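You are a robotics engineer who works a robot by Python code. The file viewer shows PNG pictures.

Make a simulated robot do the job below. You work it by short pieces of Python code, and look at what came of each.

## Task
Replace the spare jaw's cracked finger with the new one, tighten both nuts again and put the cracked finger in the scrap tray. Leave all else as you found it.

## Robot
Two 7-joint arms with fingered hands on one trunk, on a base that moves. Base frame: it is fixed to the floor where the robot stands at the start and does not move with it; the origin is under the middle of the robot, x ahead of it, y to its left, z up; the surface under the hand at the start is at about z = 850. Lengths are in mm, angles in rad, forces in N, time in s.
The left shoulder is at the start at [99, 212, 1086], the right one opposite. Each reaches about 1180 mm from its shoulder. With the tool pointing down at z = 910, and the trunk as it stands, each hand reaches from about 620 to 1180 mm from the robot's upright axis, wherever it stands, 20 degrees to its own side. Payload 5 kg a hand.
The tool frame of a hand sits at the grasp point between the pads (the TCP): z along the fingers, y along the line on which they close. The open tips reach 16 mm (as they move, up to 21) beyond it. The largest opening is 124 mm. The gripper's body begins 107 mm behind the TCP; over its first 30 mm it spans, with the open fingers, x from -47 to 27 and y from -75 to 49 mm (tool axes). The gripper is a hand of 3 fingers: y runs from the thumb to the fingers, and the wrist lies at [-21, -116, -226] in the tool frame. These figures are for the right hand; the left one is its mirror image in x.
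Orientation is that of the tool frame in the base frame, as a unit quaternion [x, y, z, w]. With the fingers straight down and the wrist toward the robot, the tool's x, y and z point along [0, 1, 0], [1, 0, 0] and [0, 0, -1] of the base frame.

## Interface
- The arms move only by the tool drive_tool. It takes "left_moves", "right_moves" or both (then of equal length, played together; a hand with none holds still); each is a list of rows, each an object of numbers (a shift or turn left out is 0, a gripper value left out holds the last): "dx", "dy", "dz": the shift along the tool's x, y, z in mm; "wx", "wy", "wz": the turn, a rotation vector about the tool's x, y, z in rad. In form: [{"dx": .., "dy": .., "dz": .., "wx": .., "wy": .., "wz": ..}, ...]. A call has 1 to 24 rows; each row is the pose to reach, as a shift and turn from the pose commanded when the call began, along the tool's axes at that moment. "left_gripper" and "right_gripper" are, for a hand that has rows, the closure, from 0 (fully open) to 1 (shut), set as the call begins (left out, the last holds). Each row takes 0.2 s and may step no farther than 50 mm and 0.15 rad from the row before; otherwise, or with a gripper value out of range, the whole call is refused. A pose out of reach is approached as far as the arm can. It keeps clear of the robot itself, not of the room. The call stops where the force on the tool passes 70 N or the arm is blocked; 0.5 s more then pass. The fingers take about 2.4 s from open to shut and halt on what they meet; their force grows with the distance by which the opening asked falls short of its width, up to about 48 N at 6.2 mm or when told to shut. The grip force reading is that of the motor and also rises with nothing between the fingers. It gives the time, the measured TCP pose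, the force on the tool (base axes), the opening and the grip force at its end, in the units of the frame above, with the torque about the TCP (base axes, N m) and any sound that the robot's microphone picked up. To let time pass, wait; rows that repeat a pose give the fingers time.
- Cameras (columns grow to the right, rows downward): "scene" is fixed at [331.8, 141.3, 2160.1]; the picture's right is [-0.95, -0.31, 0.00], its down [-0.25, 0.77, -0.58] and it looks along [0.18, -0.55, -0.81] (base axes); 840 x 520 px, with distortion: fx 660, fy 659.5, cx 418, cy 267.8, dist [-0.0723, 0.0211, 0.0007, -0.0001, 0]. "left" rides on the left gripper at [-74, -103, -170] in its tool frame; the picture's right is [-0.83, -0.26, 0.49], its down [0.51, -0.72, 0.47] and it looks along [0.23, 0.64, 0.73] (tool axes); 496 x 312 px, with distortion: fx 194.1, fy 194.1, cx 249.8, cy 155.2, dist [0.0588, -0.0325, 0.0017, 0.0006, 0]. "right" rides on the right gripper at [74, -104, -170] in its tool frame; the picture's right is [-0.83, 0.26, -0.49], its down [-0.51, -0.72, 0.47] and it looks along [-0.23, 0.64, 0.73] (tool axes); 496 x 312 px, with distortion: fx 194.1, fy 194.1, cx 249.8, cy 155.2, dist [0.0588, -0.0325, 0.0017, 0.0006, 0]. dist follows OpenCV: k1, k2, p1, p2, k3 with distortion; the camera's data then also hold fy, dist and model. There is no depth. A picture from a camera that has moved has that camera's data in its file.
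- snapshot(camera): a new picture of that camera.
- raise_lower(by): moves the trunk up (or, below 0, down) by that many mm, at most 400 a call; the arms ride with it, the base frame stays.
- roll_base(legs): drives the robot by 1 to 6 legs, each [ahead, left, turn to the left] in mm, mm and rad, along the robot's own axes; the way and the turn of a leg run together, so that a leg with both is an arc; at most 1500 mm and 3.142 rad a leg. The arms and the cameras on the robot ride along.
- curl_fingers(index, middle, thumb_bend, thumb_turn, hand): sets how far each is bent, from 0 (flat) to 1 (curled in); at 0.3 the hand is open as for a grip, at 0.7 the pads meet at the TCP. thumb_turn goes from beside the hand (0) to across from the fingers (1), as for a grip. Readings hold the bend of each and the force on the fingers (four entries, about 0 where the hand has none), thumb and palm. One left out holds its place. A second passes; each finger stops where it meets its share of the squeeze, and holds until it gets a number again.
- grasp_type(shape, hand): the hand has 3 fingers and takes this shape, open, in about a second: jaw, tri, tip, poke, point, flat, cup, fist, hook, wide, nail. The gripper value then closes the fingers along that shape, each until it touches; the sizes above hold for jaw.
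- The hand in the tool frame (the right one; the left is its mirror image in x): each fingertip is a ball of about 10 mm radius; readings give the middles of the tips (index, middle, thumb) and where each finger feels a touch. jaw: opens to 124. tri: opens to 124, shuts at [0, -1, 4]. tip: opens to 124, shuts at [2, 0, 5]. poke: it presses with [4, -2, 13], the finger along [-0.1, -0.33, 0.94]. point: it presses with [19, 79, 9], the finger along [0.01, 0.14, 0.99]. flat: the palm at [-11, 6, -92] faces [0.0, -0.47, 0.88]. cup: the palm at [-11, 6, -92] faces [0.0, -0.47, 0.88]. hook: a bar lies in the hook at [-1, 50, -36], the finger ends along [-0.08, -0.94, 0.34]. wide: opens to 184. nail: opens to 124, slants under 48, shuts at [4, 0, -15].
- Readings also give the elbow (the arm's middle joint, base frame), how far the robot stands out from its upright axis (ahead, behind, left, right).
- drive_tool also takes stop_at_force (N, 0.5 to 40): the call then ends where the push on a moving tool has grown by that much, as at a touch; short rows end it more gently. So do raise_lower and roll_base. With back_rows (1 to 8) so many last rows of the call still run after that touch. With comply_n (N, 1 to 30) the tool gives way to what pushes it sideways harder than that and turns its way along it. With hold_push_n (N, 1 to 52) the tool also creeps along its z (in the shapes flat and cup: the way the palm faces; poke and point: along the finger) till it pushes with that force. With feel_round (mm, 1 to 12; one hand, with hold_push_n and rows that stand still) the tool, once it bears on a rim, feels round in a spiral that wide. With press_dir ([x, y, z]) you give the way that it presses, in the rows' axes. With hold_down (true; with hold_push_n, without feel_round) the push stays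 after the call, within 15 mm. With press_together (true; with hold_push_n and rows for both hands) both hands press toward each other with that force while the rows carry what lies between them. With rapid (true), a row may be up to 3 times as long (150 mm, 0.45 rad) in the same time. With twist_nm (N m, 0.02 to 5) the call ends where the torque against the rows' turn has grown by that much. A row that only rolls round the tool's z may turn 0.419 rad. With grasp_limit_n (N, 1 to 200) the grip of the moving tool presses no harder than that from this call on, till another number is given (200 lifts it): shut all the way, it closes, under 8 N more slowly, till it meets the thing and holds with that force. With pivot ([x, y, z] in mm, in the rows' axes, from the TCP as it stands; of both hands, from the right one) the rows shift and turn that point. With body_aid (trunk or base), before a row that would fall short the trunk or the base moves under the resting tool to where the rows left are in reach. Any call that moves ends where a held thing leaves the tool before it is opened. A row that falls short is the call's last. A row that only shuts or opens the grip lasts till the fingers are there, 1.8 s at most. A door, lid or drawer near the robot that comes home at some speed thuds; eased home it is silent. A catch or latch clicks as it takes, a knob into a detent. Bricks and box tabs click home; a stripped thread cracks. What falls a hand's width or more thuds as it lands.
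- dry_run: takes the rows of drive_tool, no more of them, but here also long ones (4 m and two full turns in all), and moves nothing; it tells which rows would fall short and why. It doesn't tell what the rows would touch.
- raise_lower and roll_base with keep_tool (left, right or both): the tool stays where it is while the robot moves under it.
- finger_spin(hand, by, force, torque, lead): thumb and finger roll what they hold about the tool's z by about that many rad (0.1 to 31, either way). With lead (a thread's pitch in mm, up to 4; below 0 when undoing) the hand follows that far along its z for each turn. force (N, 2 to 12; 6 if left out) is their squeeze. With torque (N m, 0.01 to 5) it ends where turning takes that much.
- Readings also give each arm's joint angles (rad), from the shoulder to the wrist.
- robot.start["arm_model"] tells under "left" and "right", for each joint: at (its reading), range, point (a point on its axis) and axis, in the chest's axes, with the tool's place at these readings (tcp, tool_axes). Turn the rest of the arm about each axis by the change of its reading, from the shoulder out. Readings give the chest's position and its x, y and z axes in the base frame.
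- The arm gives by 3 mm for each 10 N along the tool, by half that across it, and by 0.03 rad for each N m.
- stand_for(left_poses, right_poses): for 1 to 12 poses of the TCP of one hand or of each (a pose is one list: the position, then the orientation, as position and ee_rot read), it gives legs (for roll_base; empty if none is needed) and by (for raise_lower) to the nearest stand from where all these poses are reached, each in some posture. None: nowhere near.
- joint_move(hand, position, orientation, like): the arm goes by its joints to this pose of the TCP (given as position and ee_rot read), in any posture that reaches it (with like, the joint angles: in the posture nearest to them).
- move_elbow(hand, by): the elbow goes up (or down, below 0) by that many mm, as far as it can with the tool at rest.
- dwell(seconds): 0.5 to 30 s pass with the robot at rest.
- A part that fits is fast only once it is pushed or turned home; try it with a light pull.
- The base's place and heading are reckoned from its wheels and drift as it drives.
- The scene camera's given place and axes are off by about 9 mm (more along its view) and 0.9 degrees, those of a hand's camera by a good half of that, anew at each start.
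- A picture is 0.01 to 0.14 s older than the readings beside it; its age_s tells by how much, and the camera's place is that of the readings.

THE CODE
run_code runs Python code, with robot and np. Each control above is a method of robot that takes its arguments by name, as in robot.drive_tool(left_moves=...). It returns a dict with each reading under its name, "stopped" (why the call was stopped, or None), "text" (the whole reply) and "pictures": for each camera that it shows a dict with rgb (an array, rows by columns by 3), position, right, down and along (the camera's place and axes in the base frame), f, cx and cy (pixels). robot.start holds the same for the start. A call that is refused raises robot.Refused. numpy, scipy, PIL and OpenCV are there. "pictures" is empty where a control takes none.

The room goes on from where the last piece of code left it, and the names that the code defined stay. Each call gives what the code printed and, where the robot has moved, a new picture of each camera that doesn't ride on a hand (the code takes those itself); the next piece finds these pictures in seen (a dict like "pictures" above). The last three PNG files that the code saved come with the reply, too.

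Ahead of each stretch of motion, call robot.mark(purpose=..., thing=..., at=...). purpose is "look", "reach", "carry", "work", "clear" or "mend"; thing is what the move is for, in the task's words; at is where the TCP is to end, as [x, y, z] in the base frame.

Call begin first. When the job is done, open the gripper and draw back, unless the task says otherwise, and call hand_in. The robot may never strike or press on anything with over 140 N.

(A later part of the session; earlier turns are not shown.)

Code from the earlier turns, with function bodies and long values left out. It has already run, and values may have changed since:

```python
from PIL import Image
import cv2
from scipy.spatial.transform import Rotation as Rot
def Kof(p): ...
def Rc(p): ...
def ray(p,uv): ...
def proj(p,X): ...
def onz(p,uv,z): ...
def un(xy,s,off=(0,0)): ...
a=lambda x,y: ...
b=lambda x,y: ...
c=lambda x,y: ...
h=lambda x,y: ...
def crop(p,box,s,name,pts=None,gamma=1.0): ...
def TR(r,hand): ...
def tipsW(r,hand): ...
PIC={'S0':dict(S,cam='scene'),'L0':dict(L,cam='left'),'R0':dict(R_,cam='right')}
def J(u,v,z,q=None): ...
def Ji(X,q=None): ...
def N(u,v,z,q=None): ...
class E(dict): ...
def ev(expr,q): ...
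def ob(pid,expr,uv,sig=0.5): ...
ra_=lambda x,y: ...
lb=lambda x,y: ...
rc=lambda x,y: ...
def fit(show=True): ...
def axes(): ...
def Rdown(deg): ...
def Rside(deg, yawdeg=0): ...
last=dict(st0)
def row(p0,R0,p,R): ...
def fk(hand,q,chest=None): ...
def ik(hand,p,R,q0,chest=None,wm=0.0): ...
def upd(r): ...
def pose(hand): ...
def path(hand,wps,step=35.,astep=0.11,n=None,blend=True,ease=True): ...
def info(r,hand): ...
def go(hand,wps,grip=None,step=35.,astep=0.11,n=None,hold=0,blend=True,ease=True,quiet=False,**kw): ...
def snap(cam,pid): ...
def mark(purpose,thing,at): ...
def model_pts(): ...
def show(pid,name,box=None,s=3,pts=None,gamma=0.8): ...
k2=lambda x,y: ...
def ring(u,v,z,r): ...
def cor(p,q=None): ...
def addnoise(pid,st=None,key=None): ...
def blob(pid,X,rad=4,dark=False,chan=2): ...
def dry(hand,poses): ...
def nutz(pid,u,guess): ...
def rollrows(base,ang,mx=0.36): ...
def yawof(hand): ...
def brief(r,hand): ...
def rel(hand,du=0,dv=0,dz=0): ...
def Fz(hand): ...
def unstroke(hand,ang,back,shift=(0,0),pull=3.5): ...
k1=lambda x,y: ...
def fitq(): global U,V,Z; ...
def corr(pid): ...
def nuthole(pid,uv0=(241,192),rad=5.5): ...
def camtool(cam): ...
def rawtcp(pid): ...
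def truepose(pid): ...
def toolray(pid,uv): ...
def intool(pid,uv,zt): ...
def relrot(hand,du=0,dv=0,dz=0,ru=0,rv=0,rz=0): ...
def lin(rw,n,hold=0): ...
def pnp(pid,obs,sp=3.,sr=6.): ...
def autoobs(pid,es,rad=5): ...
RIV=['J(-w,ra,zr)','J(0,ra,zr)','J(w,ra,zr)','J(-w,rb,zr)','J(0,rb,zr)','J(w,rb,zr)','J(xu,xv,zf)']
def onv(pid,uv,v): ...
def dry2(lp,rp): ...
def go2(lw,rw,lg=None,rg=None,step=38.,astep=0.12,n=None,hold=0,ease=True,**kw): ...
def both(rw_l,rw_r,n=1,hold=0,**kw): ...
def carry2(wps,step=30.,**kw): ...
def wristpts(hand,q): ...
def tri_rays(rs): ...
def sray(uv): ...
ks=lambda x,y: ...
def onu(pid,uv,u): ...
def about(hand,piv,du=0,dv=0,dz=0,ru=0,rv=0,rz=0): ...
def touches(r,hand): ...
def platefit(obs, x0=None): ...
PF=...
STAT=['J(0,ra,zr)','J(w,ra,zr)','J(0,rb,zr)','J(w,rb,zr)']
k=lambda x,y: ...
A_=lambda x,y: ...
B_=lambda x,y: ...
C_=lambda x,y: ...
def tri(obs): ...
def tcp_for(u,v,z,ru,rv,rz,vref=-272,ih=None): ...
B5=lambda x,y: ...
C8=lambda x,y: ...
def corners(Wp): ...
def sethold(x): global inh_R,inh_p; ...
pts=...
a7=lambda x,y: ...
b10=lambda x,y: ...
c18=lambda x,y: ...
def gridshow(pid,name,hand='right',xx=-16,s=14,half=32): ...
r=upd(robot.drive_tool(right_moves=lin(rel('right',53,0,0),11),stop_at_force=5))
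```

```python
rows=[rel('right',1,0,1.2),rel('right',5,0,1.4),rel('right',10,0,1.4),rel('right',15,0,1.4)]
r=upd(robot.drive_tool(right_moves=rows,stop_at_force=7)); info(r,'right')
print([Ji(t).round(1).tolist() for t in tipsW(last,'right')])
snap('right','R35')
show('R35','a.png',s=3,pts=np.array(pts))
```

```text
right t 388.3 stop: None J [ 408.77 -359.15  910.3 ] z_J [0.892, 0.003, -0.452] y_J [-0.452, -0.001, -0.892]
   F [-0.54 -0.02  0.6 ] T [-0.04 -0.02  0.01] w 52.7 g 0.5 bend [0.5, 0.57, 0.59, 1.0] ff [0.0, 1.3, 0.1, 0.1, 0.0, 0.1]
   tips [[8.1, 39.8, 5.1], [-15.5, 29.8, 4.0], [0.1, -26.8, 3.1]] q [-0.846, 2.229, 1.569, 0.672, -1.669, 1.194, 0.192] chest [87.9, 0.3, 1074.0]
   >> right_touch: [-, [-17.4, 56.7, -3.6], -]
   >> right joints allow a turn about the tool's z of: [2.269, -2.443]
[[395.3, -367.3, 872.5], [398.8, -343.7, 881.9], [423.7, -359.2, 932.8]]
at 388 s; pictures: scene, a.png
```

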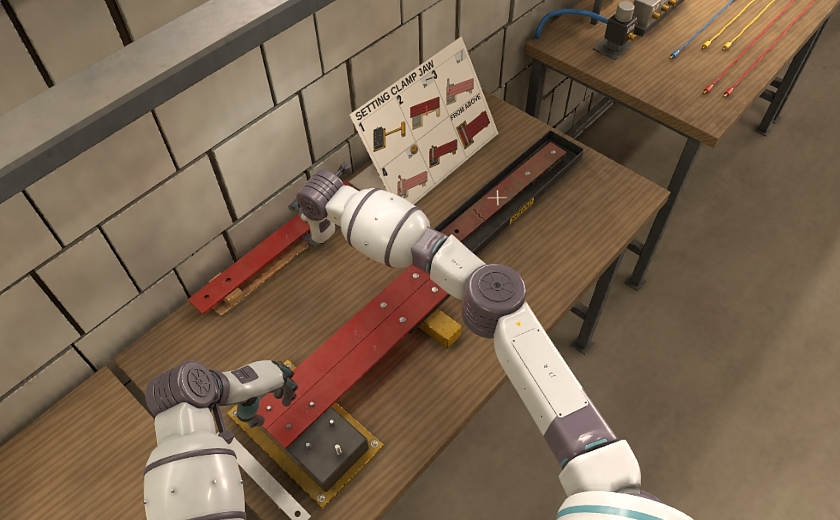

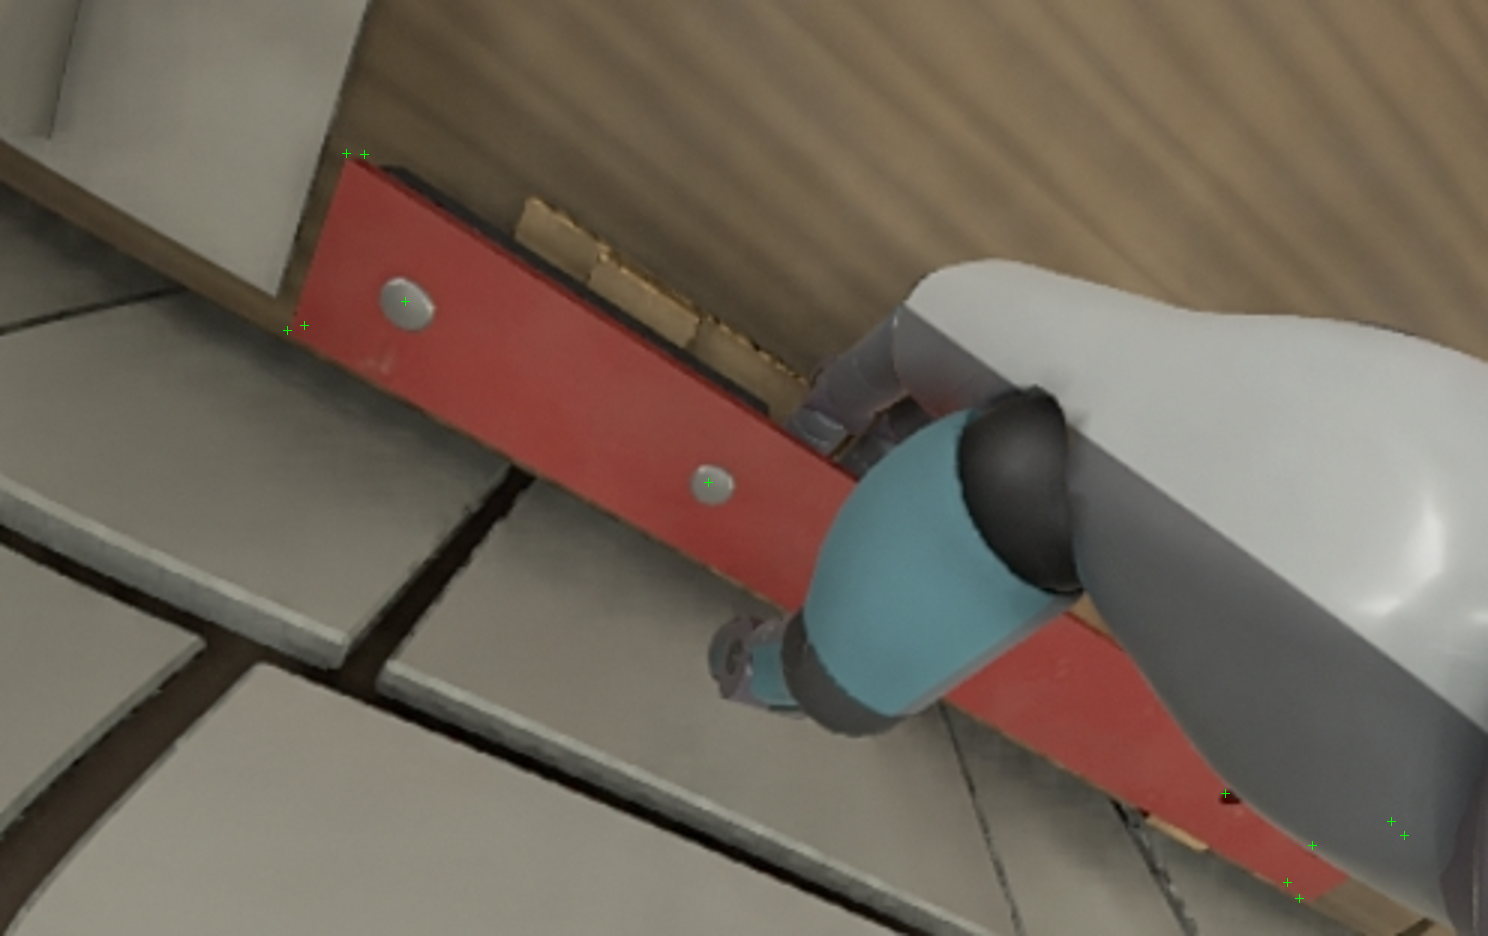

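```python
r=upd(robot.curl_fingers(index=0.63,middle=0.63,thumb_bend=0.92,hand='right')); info(r,'right')
print([Ji(t).round(1).tolist() for t in tipsW(last,'right')])
snap('right','R36')
show('R36','a.png',s=3,pts=np.array(pts))
```

```text
right t 389.5 stop: None J [ 408.12 -358.67  911.  ] z_J [0.898, -0.001, -0.439] y_J [-0.439, -0.002, -0.898]
   F [-2.23  1.3   1.6 ] T [-0.09 -0.48 -0.1 ] w 11.9 g 45.0 bend [0.55, 0.57, 0.7, 1.0] ff [33.1, 12.5, 0.0, 0.0, 44.6, 0.0]
   tips [[8.9, 30.8, 6.4], [-15.8, 25.8, 10.1], [7.5, 10.5, -10.7]] q [-0.848, 2.213, 1.566, 0.703, -1.681, 1.175, 0.213] chest [87.5, 0.7, 1074.9]
   >> left_mean force: [-0.08, 0.07, -0.23]
   >> right_mean force: [-1.41, 1.59, 0.89]
   >> right_touch: [[12.6, 36.6, -29.5], [-15.2, 20.7, 7.7], [7.2, 17.2, -6.7]]
[[400.3, -367.6, 880.5], [405.9, -342.9, 883.4], [393.9, -366.2, 906.3]]
at 390 s; pictures: scene, a.png
```

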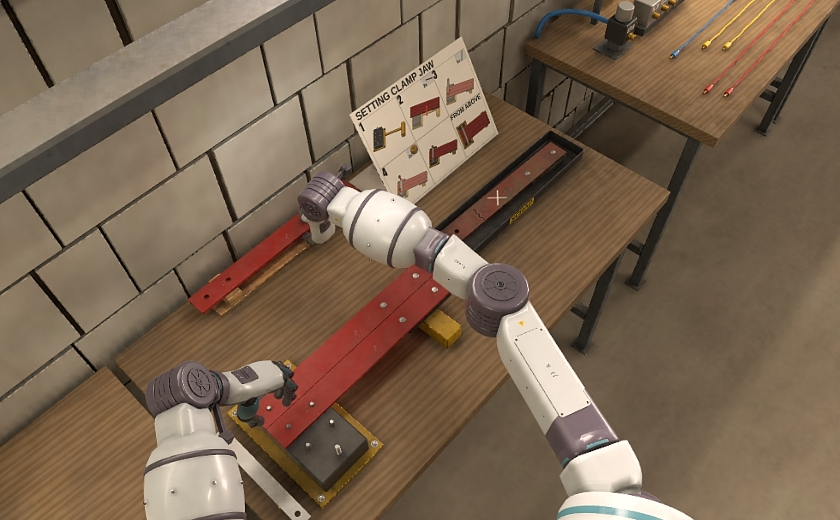

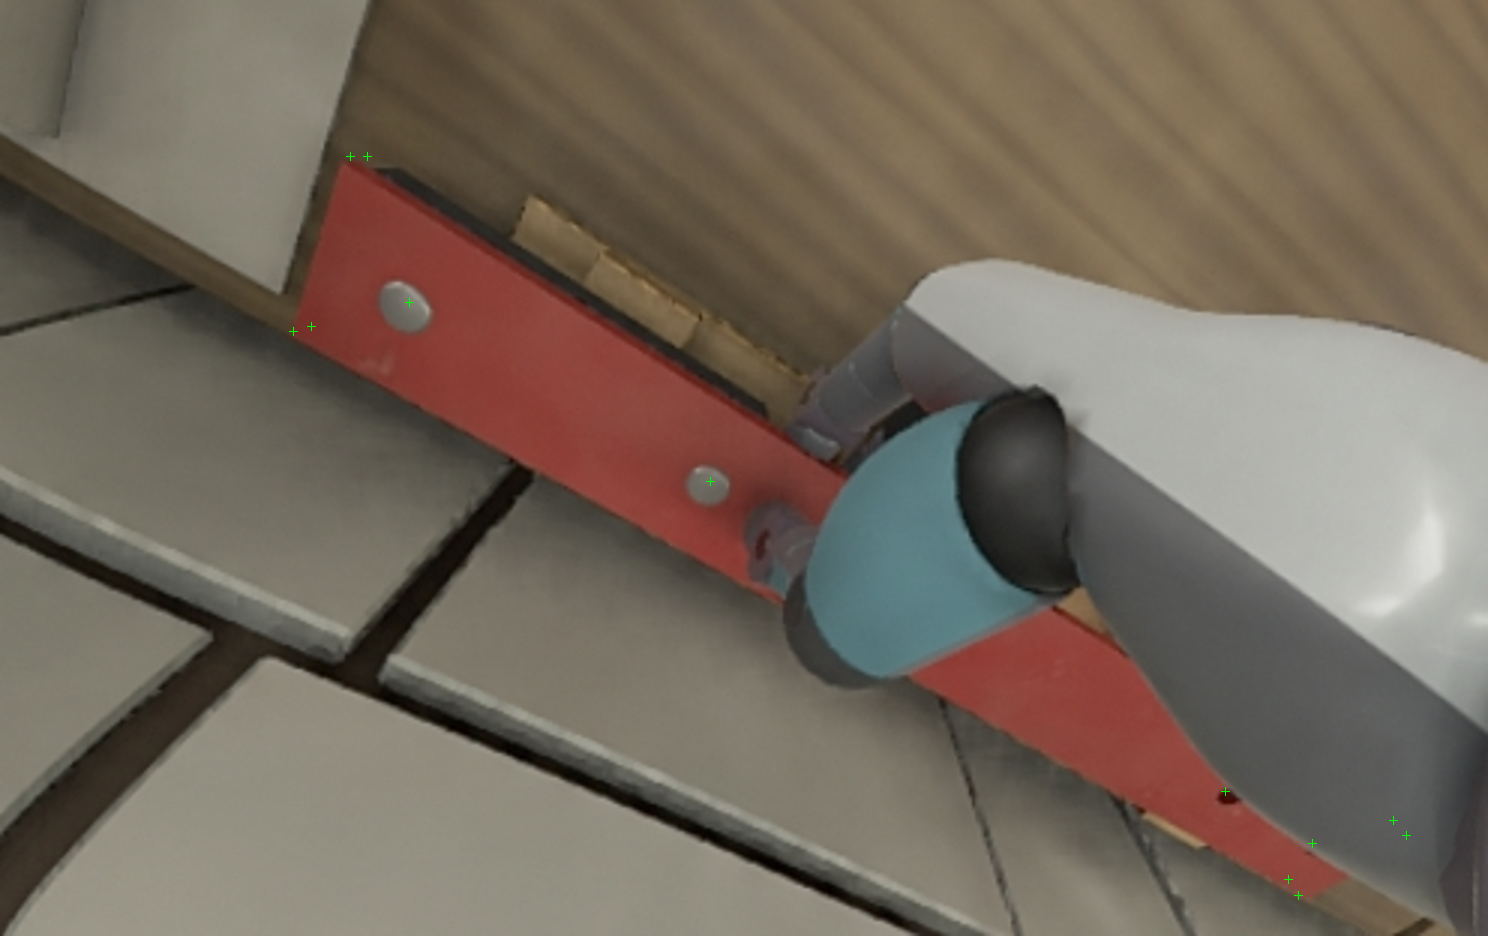

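```python
mark('carry','new finger',J(-57,-272,947))
piv=J(398,-360,893)
rows=[about('right',piv,dz=a_,rv=b_) for a_,b_ in zip((3,6,9,13,17,22,28,33,36),(-1.5,-3,-5,-7,-9,-11,-13,-14.5,-15))]
print(robot.dry_run(right_moves=rows)['text'].split('\n')[0])
r=upd(robot.drive_tool(right_moves=rows)); info(r,'right')
print([Ji(t).round(1).tolist() for t in tipsW(last,'right')])
snap('right','R37'); snap('scene','S12')
show('R37','a.png',s=3); show('S12','b.png',box=(170,150,430,350),s=5)
```

```text
every row is in reach
right t 392.5 stop: None J [ 405.56 -359.82  947.6 ] z_J [0.978, -0.0, -0.209] y_J [-0.209, -0.005, -0.978]
   F [ -0.56  -0.47 -19.8 ] T [-0.21 -0.14 -0.03] w 13.0 g 41.9 bend [0.52, 0.52, 0.73, 1.0] ff [32.9, 19.6, 0.0, 0.1, 32.2, 0.0]
   tips [[9.7, 35.1, 6.9], [-14.8, 33.0, 12.1], [8.0, 18.6, -15.3]] q [-0.815, 2.054, 1.532, 1.018, -1.84, 0.972, 0.426] chest [92.2, -2.0, 1068.3]
   >> right_touch: [[12.1, 37.0, -29.4], [-15.2, 26.8, 10.0], [8.0, 24.8, -13.9]]
   >> right joints allow a turn about the tool's z of: [4.189, -2.269]
[[405.0, -369.7, 911.9], [410.5, -345.2, 912.7], [386.7, -367.9, 932.7]]
at 393 s; pictures: scene, a.png, b.png
```

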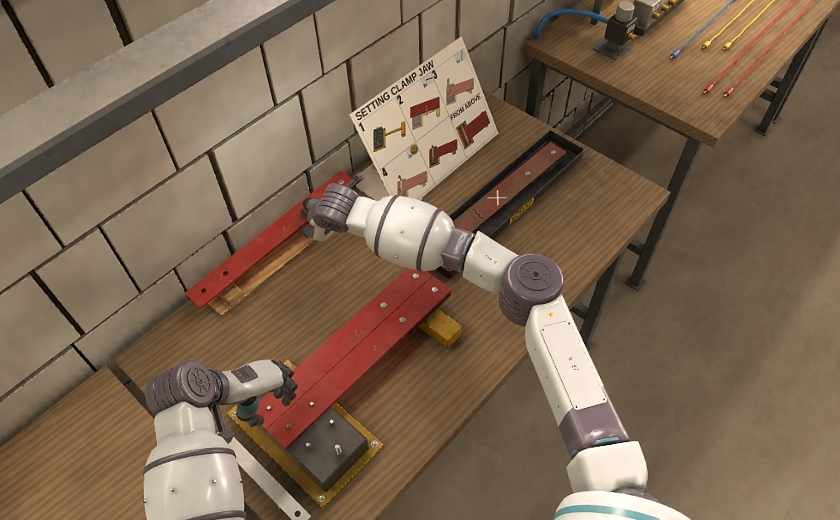

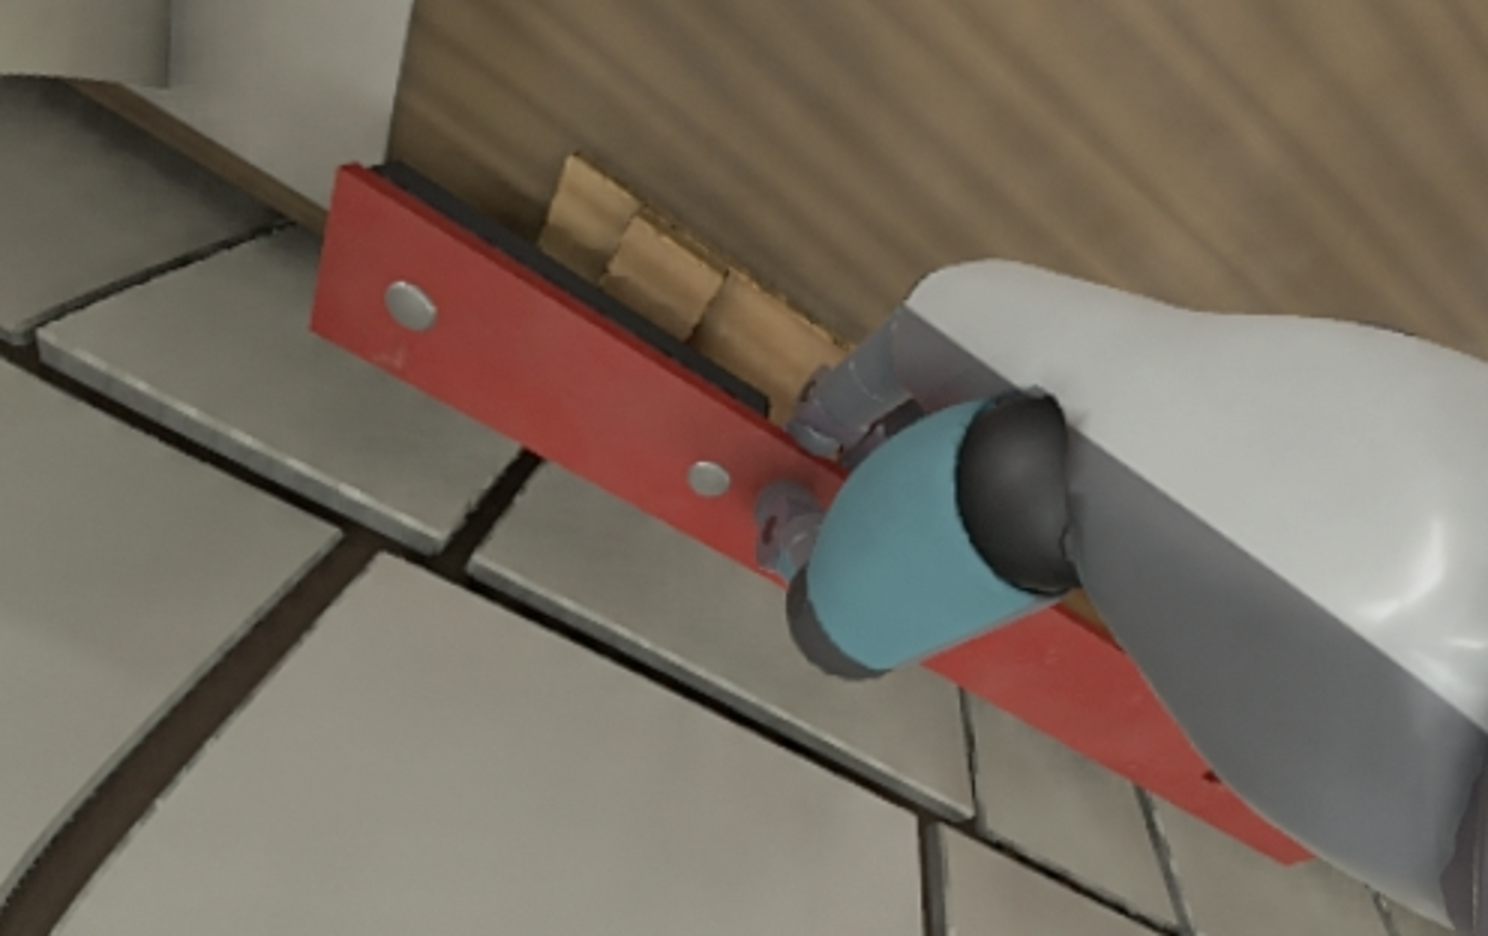

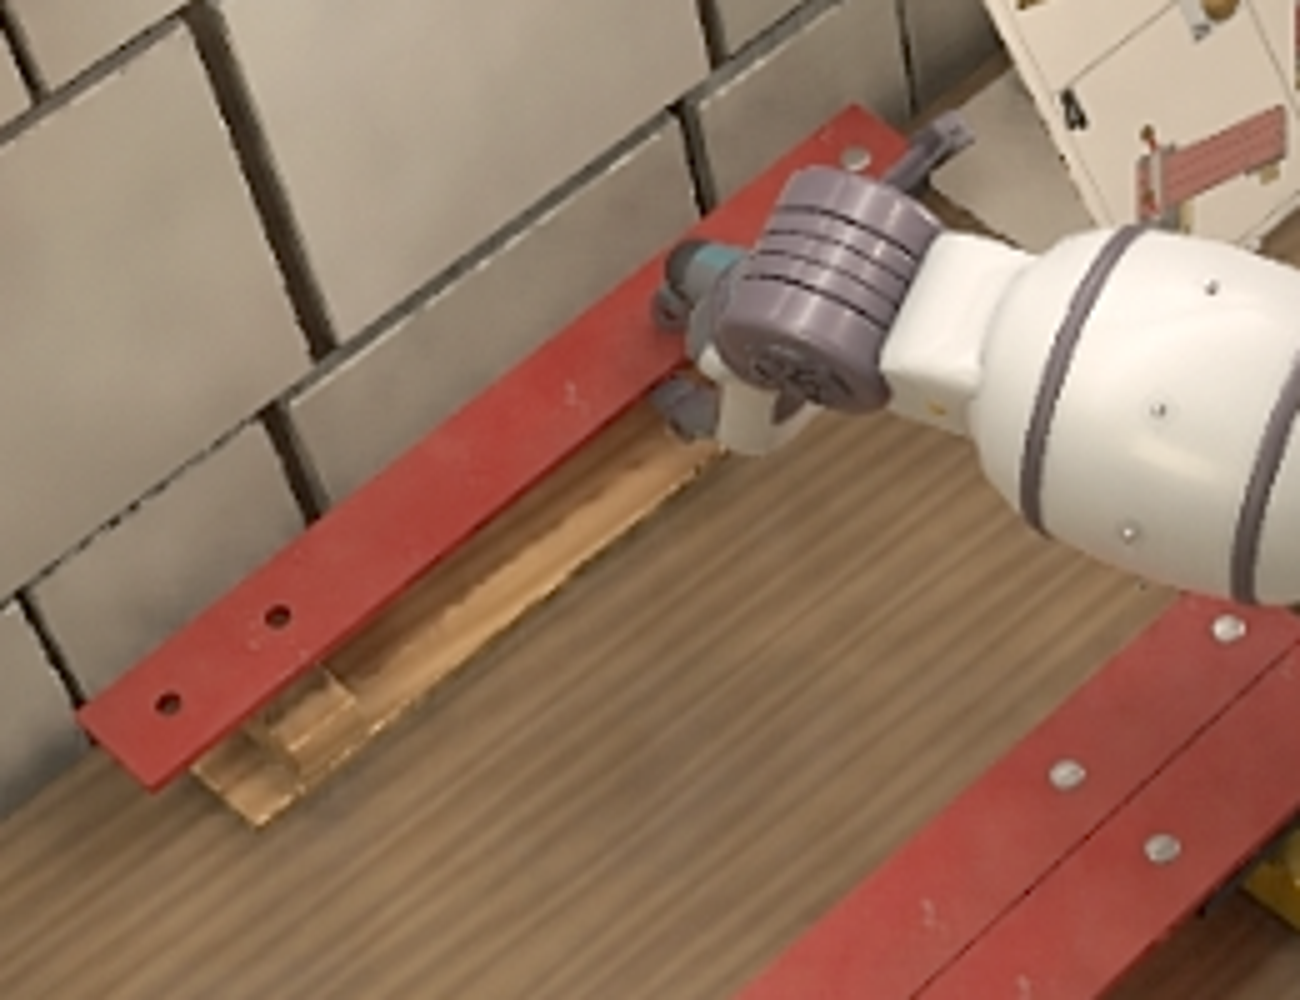

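```python
B5r=lambda x,y:un((x,y),5,(170,150))
x,Wp=platefit([('R37',PF['ra'],h(708,478)),('R37',PF['rb'],h(411,306)),('R37',PF['tipN'],h(340,168)),('R37',PF['tipF'],h(309,329)),('R37',PF['rootF'],h(1288,865)),
 ('S12',PF['ha'],B5r(168,703)),('S12',PF['hb'],B5r(278,616)),('S12',PF['rb'],B5r(856,157)),('S12',PF['rootN'],B5r(151,785)),('S12',PF['rootF'],B5r(76,714)),('S12',PF['tipF'],B5r(855,102))],[400,-288,928,0,0,0])
corners(Wp); sethold(x)
wps=[tcp_for(330,-362,965,0,0,0),tcp_for(200,-400,980,0,0,0),tcp_for(90,-420,982,0,0,0),tcp_for(-45,-410,980,0,0,0),tcp_for(-64,-330,962,0.5,0,0),tcp_for(-64,-272,945,1,0,0)]
for w_ in wps: print(Ji(w_[0]).round(0),np.degrees(np.arcsin(-w_[1][2,2])).round(1))
print(dry('right',wps+[tcp_for(-59,-272,918,0,0,0),tcp_for(-59,-272,908,0,0,0)]))
```

```text
plate [ 397.04 -288.68  924.8    -0.68   -3.4     0.44] sd [0.36 0.28 0.41 0.1  0.7  0.09] maxres px 0.93
  hole a [395.35 -56.15 922.  ] hole b [ 395.82 -121.26  922.78] tip [ 398.79 -528.84  927.69]
rootF [424.  -22.5 923.3]; rootN [366.2 -22.9 919.9]; rootFb [424.5 -22.6 915.6]; tipF [ 427.7 -528.4  929.4]; tipN [ 369.8 -528.9  926. ]; padF1 [ 426.2 -387.7  902.9]; padF2 [ 427.2 -524.7  904.6]; ref [ 397.6 -360.7  925.7]; 
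euler rz,ru,rv [ 0.42 -0.69 -3.4 ] in hand [-71.27  23.7   -3.57]
[ 339. -361.  986.] 15.5
[ 209. -399. 1001.] 15.5
[  99. -419. 1003.] 15.5
[ -36. -409. 1001.] 15.5
[ -55. -330.  983.] 15.5
[ -55. -272.  966.] 15.5
every row is in reach
at 393 s; pictures: scene
```

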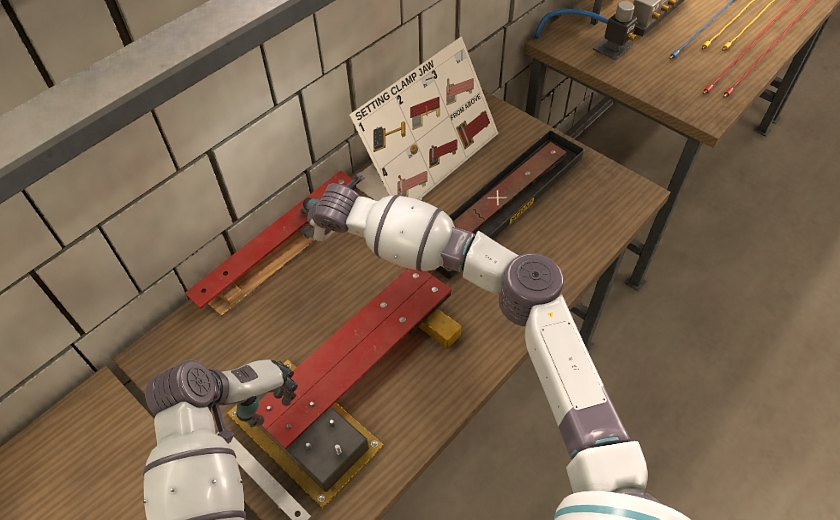

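```python
wps=[tcp_for(335,-362,962,0,0,0),tcp_for(200,-400,981,0,0,0),tcp_for(90,-418,984,0,0,0),tcp_for(-55,-405,983,0,0,0),tcp_for(-65,-330,967,0.4,0,0),tcp_for(-64,-272,951,0.6,0,0)]
rows=path('right',wps,n=24)
p0,R0=pose('right')
for rw in rows: print(Ji(p0+R0@np.array([rw['dx'],rw['dy'],rw['dz']])).round(0).tolist(),end=' ')
print(robot.dry_run(right_moves=rows)['text'].split('\n')[0])
r=go('right',wps,n=24)
snap('right','R38'); snap('scene','S13'); snap('left','L34')
show('R38','a.png',s=3); show('S13','b.png',box=(250,250,490,480),s=5); show('L34','c.png',s=3)
```

```text
[392.0, -360.0, 956.0] [369.0, -361.0, 969.0] [345.0, -363.0, 980.0] [321.0, -368.0, 987.0] [296.0, -375.0, 990.0] [270.0, -382.0, 994.0] [245.0, -389.0, 997.0] [220.0, -396.0, 1001.0] [194.0, -402.0, 1003.0] [168.0, -406.0, 1004.0] [142.0, -411.0, 1004.0] [116.0, -414.0, 1005.0] [89.0, -416.0, 1005.0] [63.0, -414.0, 1005.0] [37.0, -412.0, 1005.0] [10.0, -409.0, 1005.0] [-16.0, -407.0, 1005.0] [-37.0, -399.0, 1003.0] [-48.0, -381.0, 999.0] [-52.0, -356.0, 994.0] [-54.0, -330.0, 988.0] [-55.0, -305.0, 982.0] [-55.0, -283.0, 976.0] [-55.0, -272.0, 972.0] every row is in reach
right t 398.5 stop: None J [ -54.54 -270.65  972.6 ] z_J [0.963, -0.007, -0.269] y_J [-0.268, 0.02, -0.963]
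   F [  0.67  -0.03 -19.4 ] T [-0.23 -0.17 -0.01] w 13.6 g 43.2 bend [0.52, 0.51, 0.73, 1.0] ff [33.3, 20.3, 0.0, 0.0, 33.3, 0.1]
   tips [[9.7, 35.1, 6.9], [-14.7, 33.7, 11.8], [8.0, 19.2, -16.5]] q [-0.55, 1.445, 1.449, 2.429, -2.007, 1.487, 1.155] chest [88.9, -1.3, 1079.5]
   >> right_touch: [[11.9, 37.9, -28.6], [-15.5, 27.7, 9.6], [8.2, 25.9, -14.3]]
   >> right joints allow a turn about the tool's z of: [3.142, -1.047]
at 398 s; pictures: scene, a.png, b.png, c.png
```

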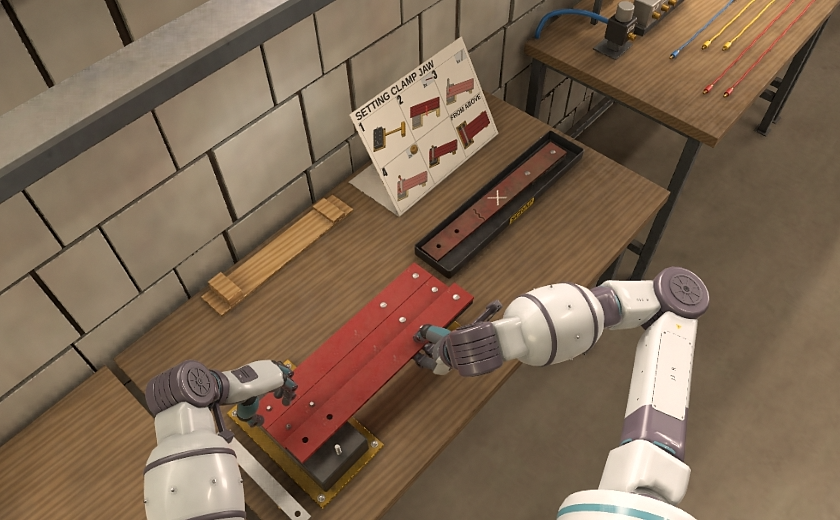

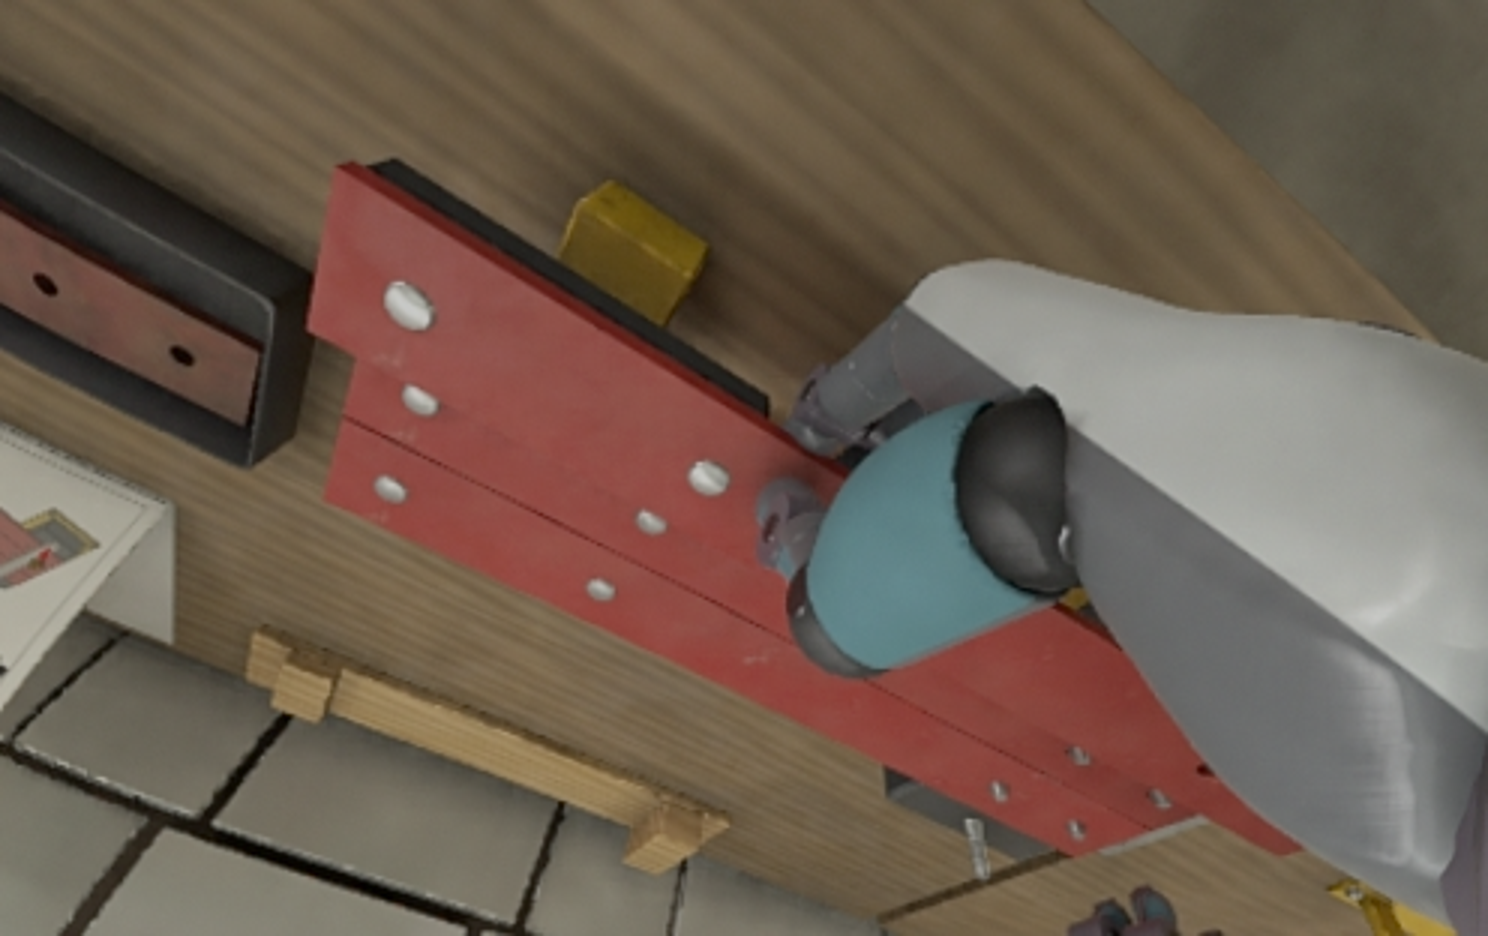

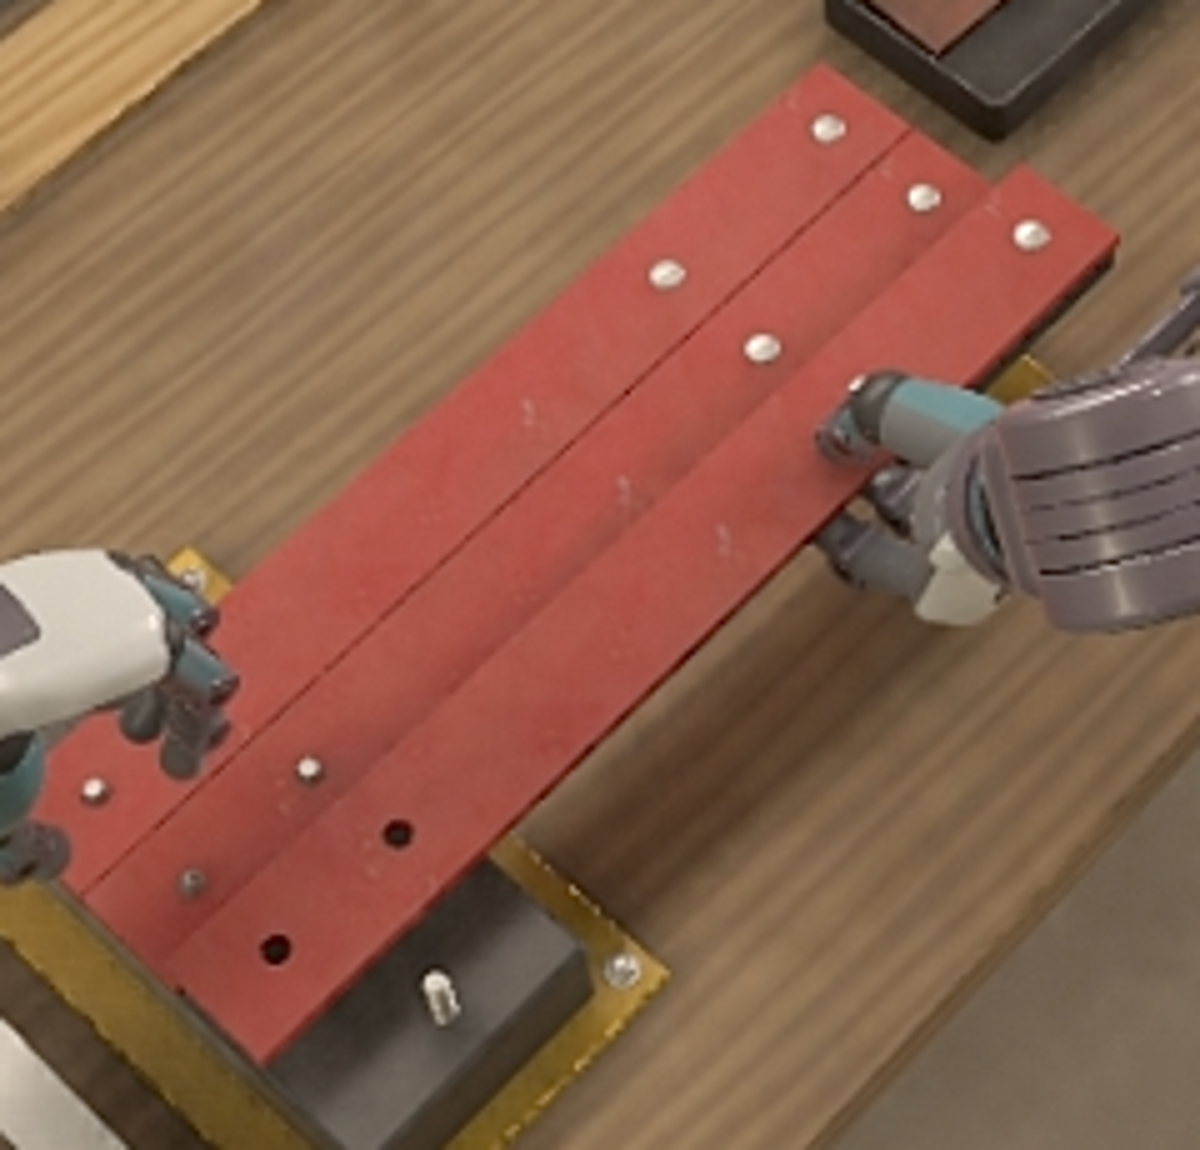

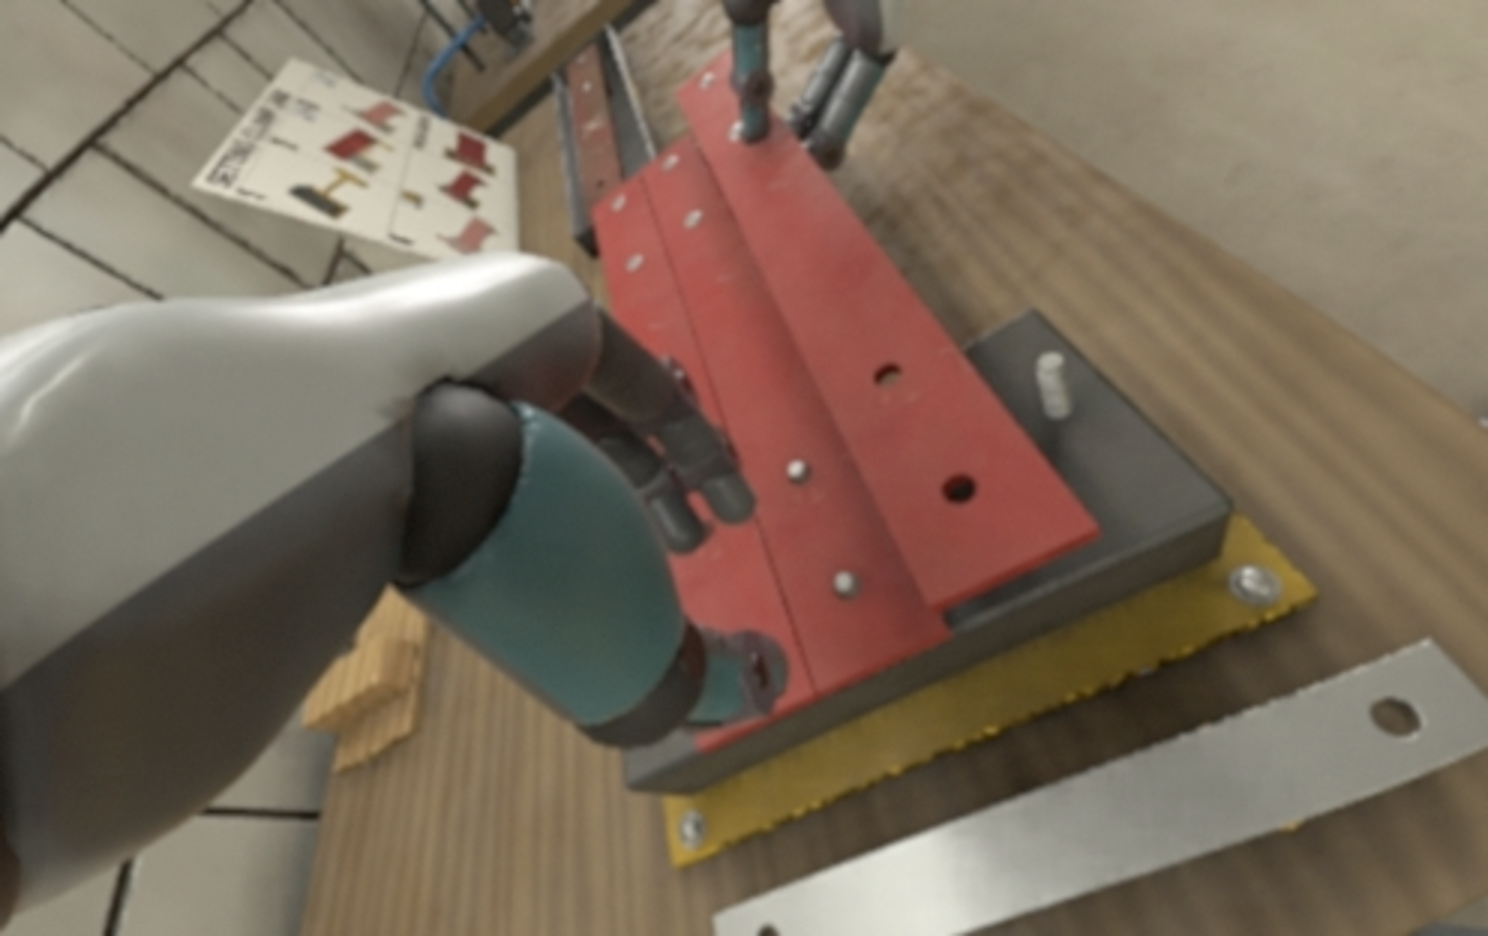

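```python
print(RIV); print(STAT)
show('L34','a.png',box=(250,105,380,215),s=9,gamma=0.8)
show('S13','b.png',box=(265,395,350,470),s=13,gamma=0.8)
show('L33','c.png',box=(250,105,380,215),s=9,gamma=0.8)
```

```text
['J(-w,ra,zr)', 'J(0,ra,zr)', 'J(w,ra,zr)', 'J(-w,rb,zr)', 'J(0,rb,zr)', 'J(w,rb,zr)', 'J(xu,xv,zf)']
['J(0,ra,zr)', 'J(w,ra,zr)', 'J(0,rb,zr)', 'J(w,rb,zr)']
at 398 s; pictures: a.png, b.png, c.png
```

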